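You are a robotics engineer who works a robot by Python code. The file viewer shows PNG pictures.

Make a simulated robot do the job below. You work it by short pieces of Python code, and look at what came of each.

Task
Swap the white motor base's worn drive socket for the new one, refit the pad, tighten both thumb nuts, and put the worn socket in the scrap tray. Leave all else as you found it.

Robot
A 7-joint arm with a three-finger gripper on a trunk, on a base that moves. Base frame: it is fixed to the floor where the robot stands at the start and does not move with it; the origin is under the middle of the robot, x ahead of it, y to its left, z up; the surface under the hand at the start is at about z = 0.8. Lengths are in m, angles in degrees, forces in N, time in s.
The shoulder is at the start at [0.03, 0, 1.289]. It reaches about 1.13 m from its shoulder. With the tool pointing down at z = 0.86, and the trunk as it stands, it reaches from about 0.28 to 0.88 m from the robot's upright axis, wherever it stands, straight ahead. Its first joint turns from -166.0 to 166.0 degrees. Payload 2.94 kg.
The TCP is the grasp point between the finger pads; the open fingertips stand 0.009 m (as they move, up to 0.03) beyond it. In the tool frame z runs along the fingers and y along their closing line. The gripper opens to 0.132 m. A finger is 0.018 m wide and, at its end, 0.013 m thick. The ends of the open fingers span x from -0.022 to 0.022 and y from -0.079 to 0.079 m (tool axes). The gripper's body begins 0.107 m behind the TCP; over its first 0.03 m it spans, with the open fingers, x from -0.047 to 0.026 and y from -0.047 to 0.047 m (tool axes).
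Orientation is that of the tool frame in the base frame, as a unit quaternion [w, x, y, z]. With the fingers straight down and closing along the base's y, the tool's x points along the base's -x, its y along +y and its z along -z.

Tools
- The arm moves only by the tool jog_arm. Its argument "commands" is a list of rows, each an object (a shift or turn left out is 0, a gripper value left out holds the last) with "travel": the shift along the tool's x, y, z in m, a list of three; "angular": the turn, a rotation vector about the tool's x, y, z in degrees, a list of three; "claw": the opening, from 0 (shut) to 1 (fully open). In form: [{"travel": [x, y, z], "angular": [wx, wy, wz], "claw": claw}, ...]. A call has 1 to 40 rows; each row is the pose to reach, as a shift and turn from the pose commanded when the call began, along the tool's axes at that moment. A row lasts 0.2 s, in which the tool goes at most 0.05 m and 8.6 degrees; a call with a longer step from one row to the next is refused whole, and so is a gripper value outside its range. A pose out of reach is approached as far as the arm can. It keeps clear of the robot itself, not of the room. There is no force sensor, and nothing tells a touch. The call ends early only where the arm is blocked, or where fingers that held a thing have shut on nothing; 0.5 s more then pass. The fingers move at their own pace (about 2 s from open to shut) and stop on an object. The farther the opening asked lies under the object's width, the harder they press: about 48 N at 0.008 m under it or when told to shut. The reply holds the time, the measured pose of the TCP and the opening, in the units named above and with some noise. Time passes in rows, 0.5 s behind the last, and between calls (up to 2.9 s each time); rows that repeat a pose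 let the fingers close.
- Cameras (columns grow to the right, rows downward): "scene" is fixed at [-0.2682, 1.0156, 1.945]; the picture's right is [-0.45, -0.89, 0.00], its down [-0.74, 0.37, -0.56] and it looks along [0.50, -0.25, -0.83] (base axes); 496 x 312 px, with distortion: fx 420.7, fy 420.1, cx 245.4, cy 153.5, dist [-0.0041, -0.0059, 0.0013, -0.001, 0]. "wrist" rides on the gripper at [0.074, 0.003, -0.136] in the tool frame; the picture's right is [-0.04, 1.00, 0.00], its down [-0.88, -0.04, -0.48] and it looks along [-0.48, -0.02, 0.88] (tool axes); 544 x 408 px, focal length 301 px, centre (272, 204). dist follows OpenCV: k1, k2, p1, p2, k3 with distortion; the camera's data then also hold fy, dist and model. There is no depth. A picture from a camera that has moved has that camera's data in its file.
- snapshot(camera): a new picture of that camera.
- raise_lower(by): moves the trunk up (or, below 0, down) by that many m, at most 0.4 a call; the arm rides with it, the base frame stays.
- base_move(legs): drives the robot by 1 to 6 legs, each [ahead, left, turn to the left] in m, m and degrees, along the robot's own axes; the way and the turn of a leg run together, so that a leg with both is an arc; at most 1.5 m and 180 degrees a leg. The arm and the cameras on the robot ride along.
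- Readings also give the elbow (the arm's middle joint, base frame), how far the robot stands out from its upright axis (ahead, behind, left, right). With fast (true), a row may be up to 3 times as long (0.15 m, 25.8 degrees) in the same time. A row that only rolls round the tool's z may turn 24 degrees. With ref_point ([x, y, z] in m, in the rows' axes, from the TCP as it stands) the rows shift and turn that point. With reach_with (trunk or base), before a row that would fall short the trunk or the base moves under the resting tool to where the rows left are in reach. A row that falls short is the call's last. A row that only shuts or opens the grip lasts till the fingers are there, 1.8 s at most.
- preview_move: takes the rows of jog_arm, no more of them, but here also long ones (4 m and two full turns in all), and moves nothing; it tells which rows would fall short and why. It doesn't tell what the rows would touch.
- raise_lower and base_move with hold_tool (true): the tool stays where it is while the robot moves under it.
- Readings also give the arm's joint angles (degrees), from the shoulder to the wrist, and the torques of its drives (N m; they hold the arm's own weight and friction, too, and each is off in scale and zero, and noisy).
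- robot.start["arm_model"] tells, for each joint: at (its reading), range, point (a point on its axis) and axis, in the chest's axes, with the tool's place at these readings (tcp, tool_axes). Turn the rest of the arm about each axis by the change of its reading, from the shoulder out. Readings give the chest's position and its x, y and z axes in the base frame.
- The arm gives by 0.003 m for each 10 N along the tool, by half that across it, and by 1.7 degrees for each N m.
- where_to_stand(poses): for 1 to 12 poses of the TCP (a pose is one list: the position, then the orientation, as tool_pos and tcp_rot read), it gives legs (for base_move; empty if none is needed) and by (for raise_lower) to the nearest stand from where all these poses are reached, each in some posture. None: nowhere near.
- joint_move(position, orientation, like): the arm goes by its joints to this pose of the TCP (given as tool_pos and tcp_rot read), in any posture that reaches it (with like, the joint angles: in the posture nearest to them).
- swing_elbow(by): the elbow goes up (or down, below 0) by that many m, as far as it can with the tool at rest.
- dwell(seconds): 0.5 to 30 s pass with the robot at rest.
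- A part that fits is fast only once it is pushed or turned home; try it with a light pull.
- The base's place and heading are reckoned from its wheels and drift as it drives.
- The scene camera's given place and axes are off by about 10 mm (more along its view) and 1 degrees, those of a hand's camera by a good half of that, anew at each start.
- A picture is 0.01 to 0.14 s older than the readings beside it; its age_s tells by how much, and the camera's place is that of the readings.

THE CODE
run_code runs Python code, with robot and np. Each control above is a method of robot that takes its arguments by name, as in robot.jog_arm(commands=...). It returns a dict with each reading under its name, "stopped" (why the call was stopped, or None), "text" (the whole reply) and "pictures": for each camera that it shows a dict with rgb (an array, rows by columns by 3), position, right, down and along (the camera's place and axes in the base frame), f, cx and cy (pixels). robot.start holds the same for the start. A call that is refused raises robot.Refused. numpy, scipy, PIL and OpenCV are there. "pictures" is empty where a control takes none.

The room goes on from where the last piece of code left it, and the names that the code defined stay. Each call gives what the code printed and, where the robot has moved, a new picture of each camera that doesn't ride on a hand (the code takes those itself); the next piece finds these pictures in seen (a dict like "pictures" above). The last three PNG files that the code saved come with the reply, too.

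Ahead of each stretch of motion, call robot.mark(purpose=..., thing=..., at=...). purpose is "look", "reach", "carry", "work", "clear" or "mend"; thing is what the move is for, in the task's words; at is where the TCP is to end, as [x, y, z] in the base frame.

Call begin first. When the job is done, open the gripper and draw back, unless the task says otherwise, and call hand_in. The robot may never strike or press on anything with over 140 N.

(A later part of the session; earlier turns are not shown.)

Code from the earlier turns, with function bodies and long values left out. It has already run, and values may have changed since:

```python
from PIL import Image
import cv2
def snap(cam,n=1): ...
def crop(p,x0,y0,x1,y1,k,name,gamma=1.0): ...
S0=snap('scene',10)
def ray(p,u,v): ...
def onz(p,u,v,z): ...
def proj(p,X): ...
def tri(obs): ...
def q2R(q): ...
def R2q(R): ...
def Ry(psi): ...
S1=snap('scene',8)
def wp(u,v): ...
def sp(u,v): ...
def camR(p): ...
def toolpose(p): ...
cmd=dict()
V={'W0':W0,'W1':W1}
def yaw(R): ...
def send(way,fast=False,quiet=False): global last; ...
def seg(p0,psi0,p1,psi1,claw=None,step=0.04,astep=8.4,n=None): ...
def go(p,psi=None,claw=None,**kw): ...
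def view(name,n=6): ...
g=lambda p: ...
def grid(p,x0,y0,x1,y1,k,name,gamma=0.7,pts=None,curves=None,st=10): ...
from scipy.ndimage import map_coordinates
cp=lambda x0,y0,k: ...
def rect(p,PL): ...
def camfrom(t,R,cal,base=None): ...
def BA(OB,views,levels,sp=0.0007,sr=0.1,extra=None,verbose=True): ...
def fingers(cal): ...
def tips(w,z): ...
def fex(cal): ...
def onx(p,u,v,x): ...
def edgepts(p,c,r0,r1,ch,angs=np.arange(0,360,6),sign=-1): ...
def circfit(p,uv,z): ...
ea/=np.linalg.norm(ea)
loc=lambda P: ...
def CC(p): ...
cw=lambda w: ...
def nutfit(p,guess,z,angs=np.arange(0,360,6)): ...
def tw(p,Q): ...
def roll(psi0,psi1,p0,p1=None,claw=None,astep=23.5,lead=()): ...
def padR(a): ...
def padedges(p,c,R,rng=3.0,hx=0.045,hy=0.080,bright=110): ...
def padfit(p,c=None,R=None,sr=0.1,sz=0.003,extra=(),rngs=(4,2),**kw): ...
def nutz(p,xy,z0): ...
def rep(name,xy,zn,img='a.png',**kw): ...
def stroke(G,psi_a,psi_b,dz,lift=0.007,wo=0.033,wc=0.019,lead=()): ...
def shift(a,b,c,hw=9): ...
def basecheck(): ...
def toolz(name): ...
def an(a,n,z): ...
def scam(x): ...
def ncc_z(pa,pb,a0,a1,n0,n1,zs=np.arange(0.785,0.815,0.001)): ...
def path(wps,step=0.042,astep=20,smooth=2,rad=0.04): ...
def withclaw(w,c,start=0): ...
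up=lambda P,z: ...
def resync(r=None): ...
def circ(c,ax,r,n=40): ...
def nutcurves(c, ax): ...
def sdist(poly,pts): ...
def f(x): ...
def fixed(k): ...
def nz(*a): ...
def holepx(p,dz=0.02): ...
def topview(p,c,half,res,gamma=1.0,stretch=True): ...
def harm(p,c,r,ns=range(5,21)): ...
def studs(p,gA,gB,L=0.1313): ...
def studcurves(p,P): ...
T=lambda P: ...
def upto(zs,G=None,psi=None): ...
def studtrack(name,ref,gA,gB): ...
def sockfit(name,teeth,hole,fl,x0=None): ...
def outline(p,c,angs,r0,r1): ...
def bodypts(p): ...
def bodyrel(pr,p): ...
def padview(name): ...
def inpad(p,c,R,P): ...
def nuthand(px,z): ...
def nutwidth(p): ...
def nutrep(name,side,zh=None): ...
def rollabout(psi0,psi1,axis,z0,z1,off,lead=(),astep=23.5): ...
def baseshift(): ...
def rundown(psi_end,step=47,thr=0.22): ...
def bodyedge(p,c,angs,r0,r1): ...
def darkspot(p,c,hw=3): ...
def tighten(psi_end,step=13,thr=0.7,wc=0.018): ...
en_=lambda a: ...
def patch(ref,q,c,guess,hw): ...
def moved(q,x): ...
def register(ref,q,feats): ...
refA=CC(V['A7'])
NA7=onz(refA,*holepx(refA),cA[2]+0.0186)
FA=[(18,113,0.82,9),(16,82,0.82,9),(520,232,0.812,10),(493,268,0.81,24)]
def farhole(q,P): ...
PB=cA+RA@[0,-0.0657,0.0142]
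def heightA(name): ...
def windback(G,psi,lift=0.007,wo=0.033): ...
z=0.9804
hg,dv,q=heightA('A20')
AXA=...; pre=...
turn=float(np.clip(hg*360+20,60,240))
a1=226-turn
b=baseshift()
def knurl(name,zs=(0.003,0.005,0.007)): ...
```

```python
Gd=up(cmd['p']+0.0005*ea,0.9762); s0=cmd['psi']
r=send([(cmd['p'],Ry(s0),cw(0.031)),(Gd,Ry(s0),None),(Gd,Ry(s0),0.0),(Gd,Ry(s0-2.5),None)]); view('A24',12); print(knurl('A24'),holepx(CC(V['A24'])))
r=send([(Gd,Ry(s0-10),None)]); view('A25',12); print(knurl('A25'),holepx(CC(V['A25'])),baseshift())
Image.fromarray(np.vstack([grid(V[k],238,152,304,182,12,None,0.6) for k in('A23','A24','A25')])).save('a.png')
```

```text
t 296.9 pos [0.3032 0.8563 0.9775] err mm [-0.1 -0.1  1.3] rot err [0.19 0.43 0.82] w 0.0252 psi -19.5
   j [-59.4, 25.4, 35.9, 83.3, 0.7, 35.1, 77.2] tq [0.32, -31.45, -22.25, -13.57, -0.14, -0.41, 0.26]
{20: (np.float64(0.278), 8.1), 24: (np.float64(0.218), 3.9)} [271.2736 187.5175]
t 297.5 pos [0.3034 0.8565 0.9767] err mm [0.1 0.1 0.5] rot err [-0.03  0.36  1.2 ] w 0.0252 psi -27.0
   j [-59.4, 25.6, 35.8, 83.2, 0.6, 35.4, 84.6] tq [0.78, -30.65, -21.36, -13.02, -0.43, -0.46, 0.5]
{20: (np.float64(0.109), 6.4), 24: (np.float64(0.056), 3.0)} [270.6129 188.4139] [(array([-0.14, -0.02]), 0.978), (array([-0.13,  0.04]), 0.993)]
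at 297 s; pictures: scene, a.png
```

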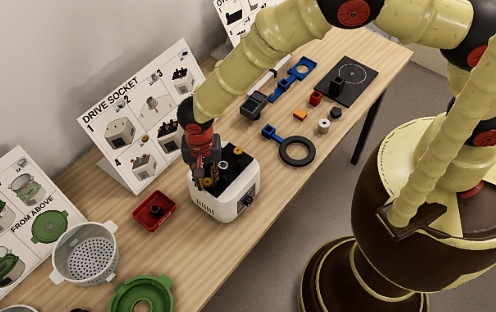

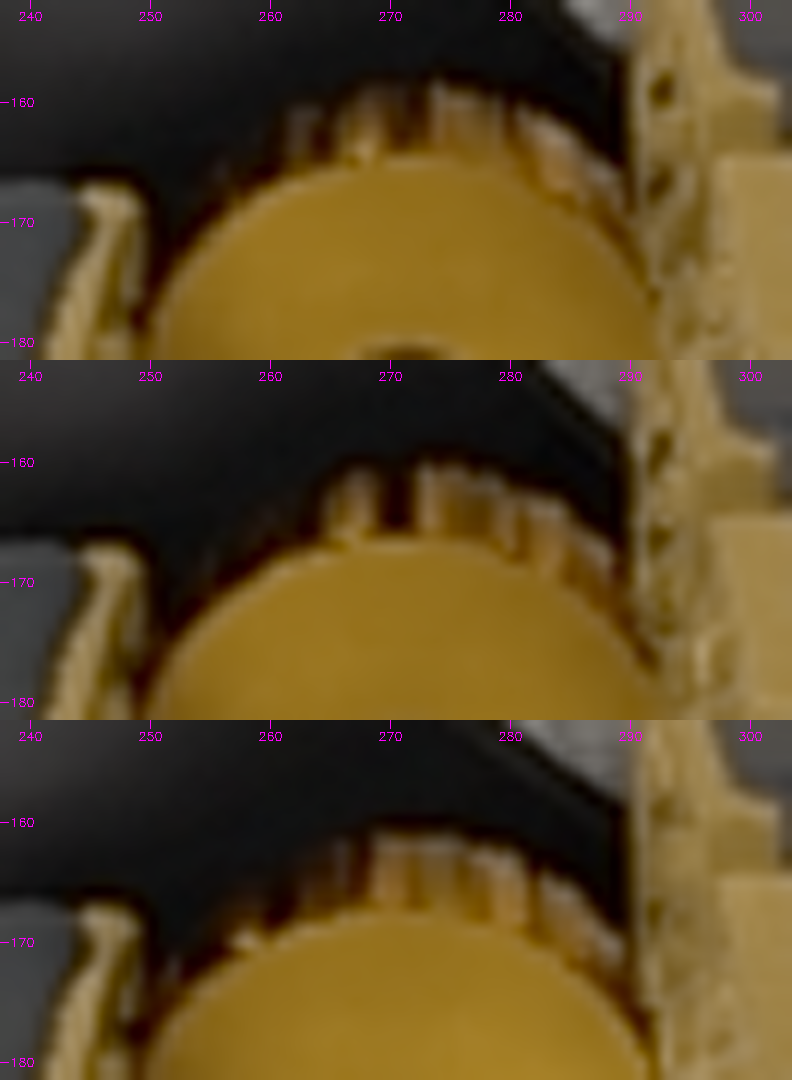

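```python
END=an(0.02,-0.06,1.13)
robot.mark(purpose='clear',thing='thumb nut',at=list(END))
s1=cmd['psi']
send([(Gd,Ry(s1),cw(0.0315)),(up(Gd,0.987),Ry(s1),None),(up(Gd,1.012),Ry(s1),None)])
p=CC(view('F1',12))
send(withclaw(path([(up(Gd,1.05),s1),(END,0)],astep=8.4,step=0.04),1.0))
pf=CC(view('F2',12)); grid(pf,0,0,544,408,2,'a.png',0.8,st=50)
S=snap('scene',10); Image.fromarray(np.vstack([cv2.resize(x['rgb'],None,fx=2,fy=2,interpolation=cv2.INTER_CUBIC) for x in(S1,S)])).save('b.png')
for n,c in dict(vent=(205,207),dial=(247,201),padcorner=(216,197),nutA=(207,181),nutB=(238,150),tray=(157,228),lid=(165,279),basket=(112,227),ring=(297,140),cyl=(324,124),card=(137,192)).items(): print(n,shift(S0,S,c,6))
Image.fromarray(np.hstack([grid(x,180,130,270,230,6,None,0.7) for x in(S0,S)])).save('c.png')
```

```text
t 299.4 pos [0.304  0.8564 1.0121] err mm [0.7 0.  0.1] rot err [-0.25 -0.06  0.01] w 0.0311 psi -27.0
   j [-59.7, 22.5, 34.5, 84.4, -0.2, 38.4, 86.6] tq [-1.4, -30.38, -20.55, -12.07, -0.24, -0.03, -0.17]
t 301.0 pos [0.2699 0.7885 1.1302] err mm [ 3.  -0.7  0.2] rot err [-0.23  0.11  0.  ] w 0.1198 psi 0.0
   j [-59.2, 4.9, 32.6, 97.2, 0.0, 45.1, 58.9] tq [-1.45, -24.63, -19.89, -13.26, -0.21, 0.11, -0.12]
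vent (array([-0.02,  0.06]), 0.997)
dial (array([-0.07,  0.01]), 0.982)
padcorner (array([-0.14,  0.06]), 0.998)
nutA (array([0.01, 0.07]), 0.99)
nutB (array([-0.15,  0.1 ]), 0.994)
tray (array([1.48, 0.59]), 0.73)
lid (array([-0.05,  0.01]), 0.996)
basket (array([-0.  , -0.02]), 1.0)
ring (array([0.02, 0.01]), 0.993)
cyl (array([-0.09, -0.15]), 0.989)
card (array([-0.03, -0.02]), 0.996)
at 301 s; pictures: scene, a.png, b.png, c.png
```

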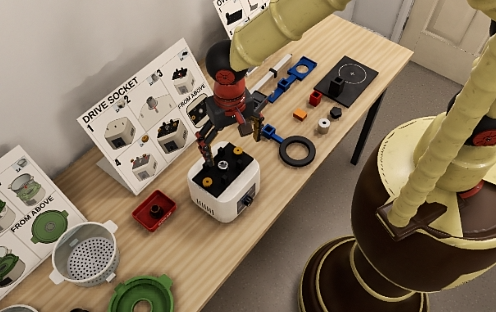

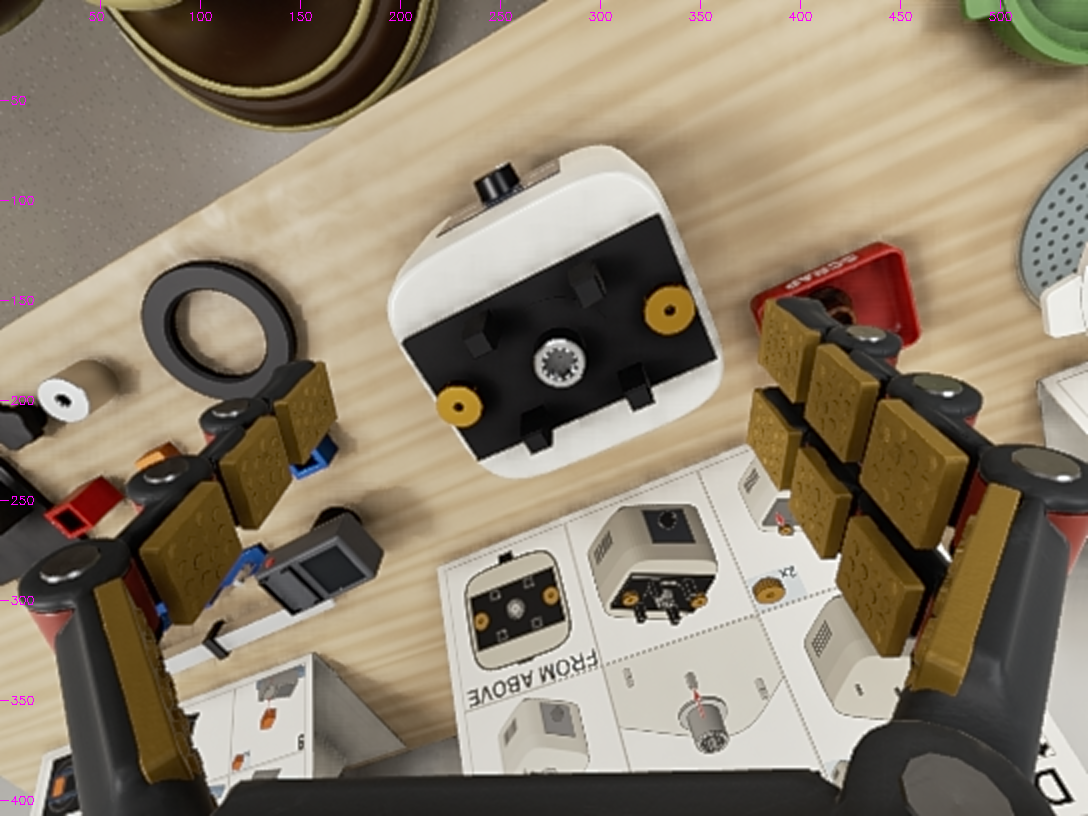

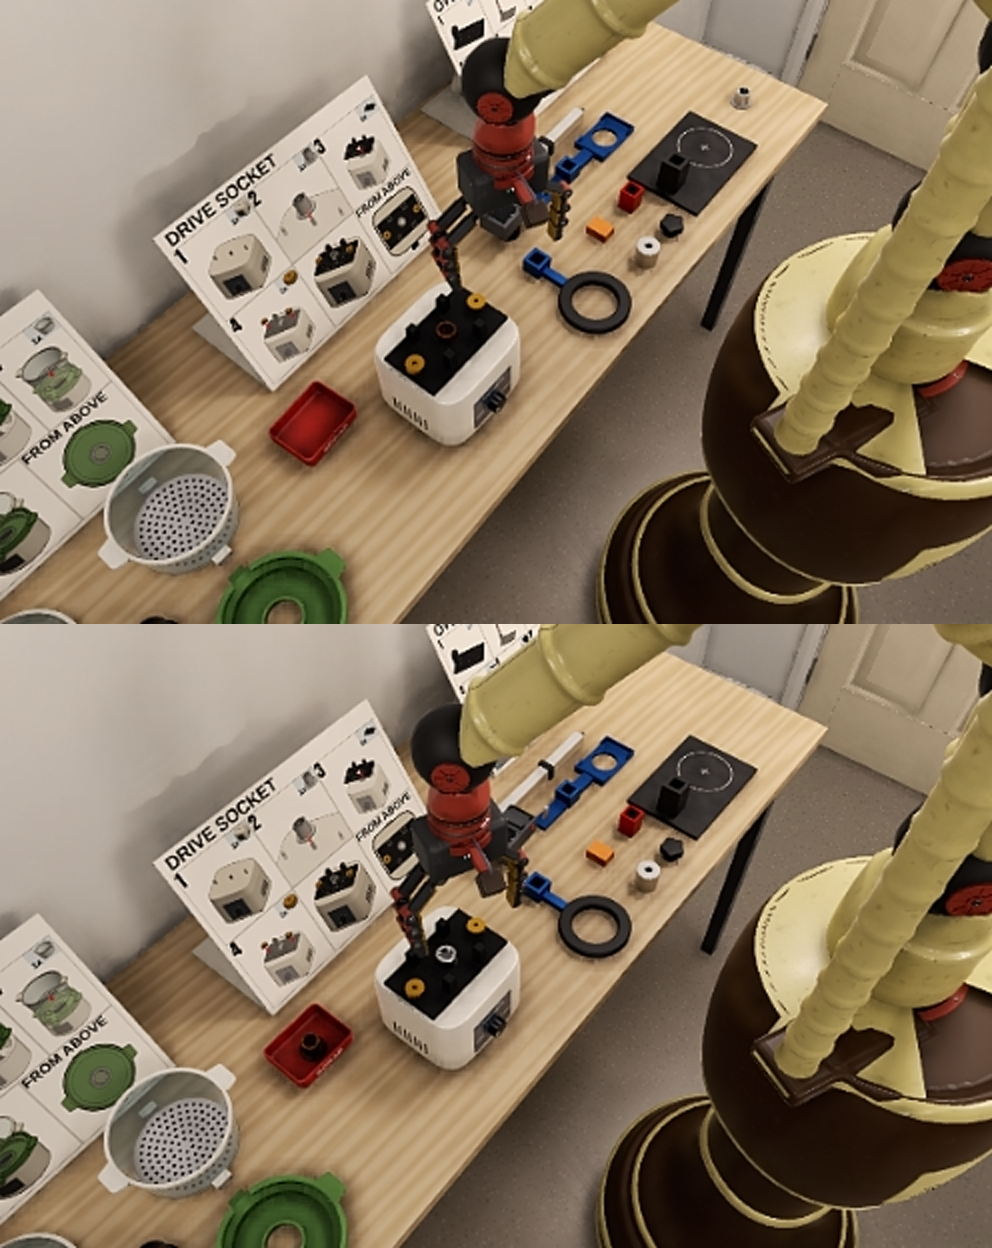

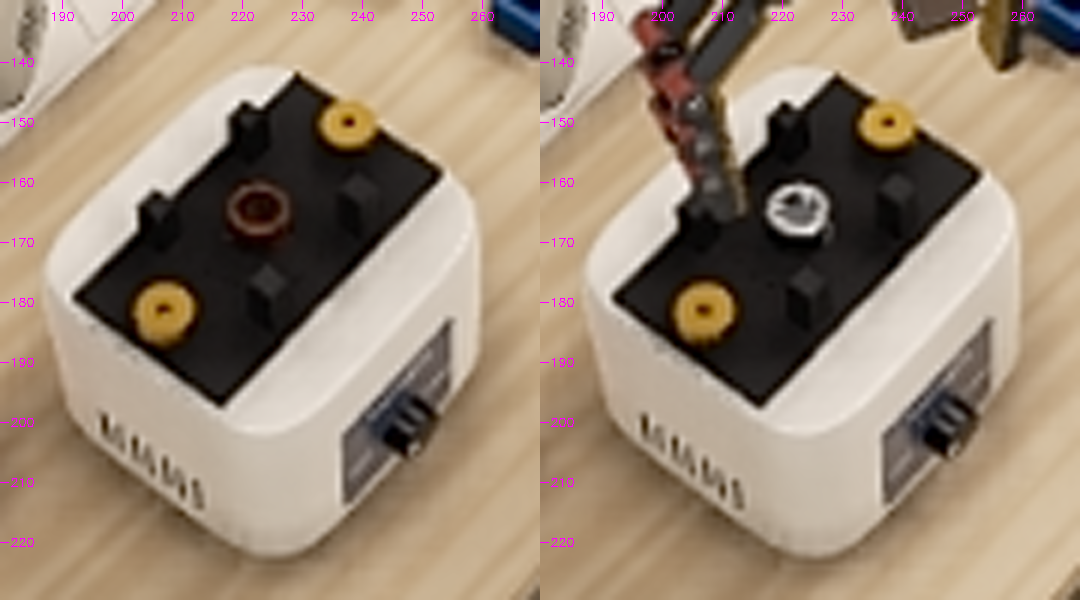

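Request:
hand_in()

```text
Handed in.
```

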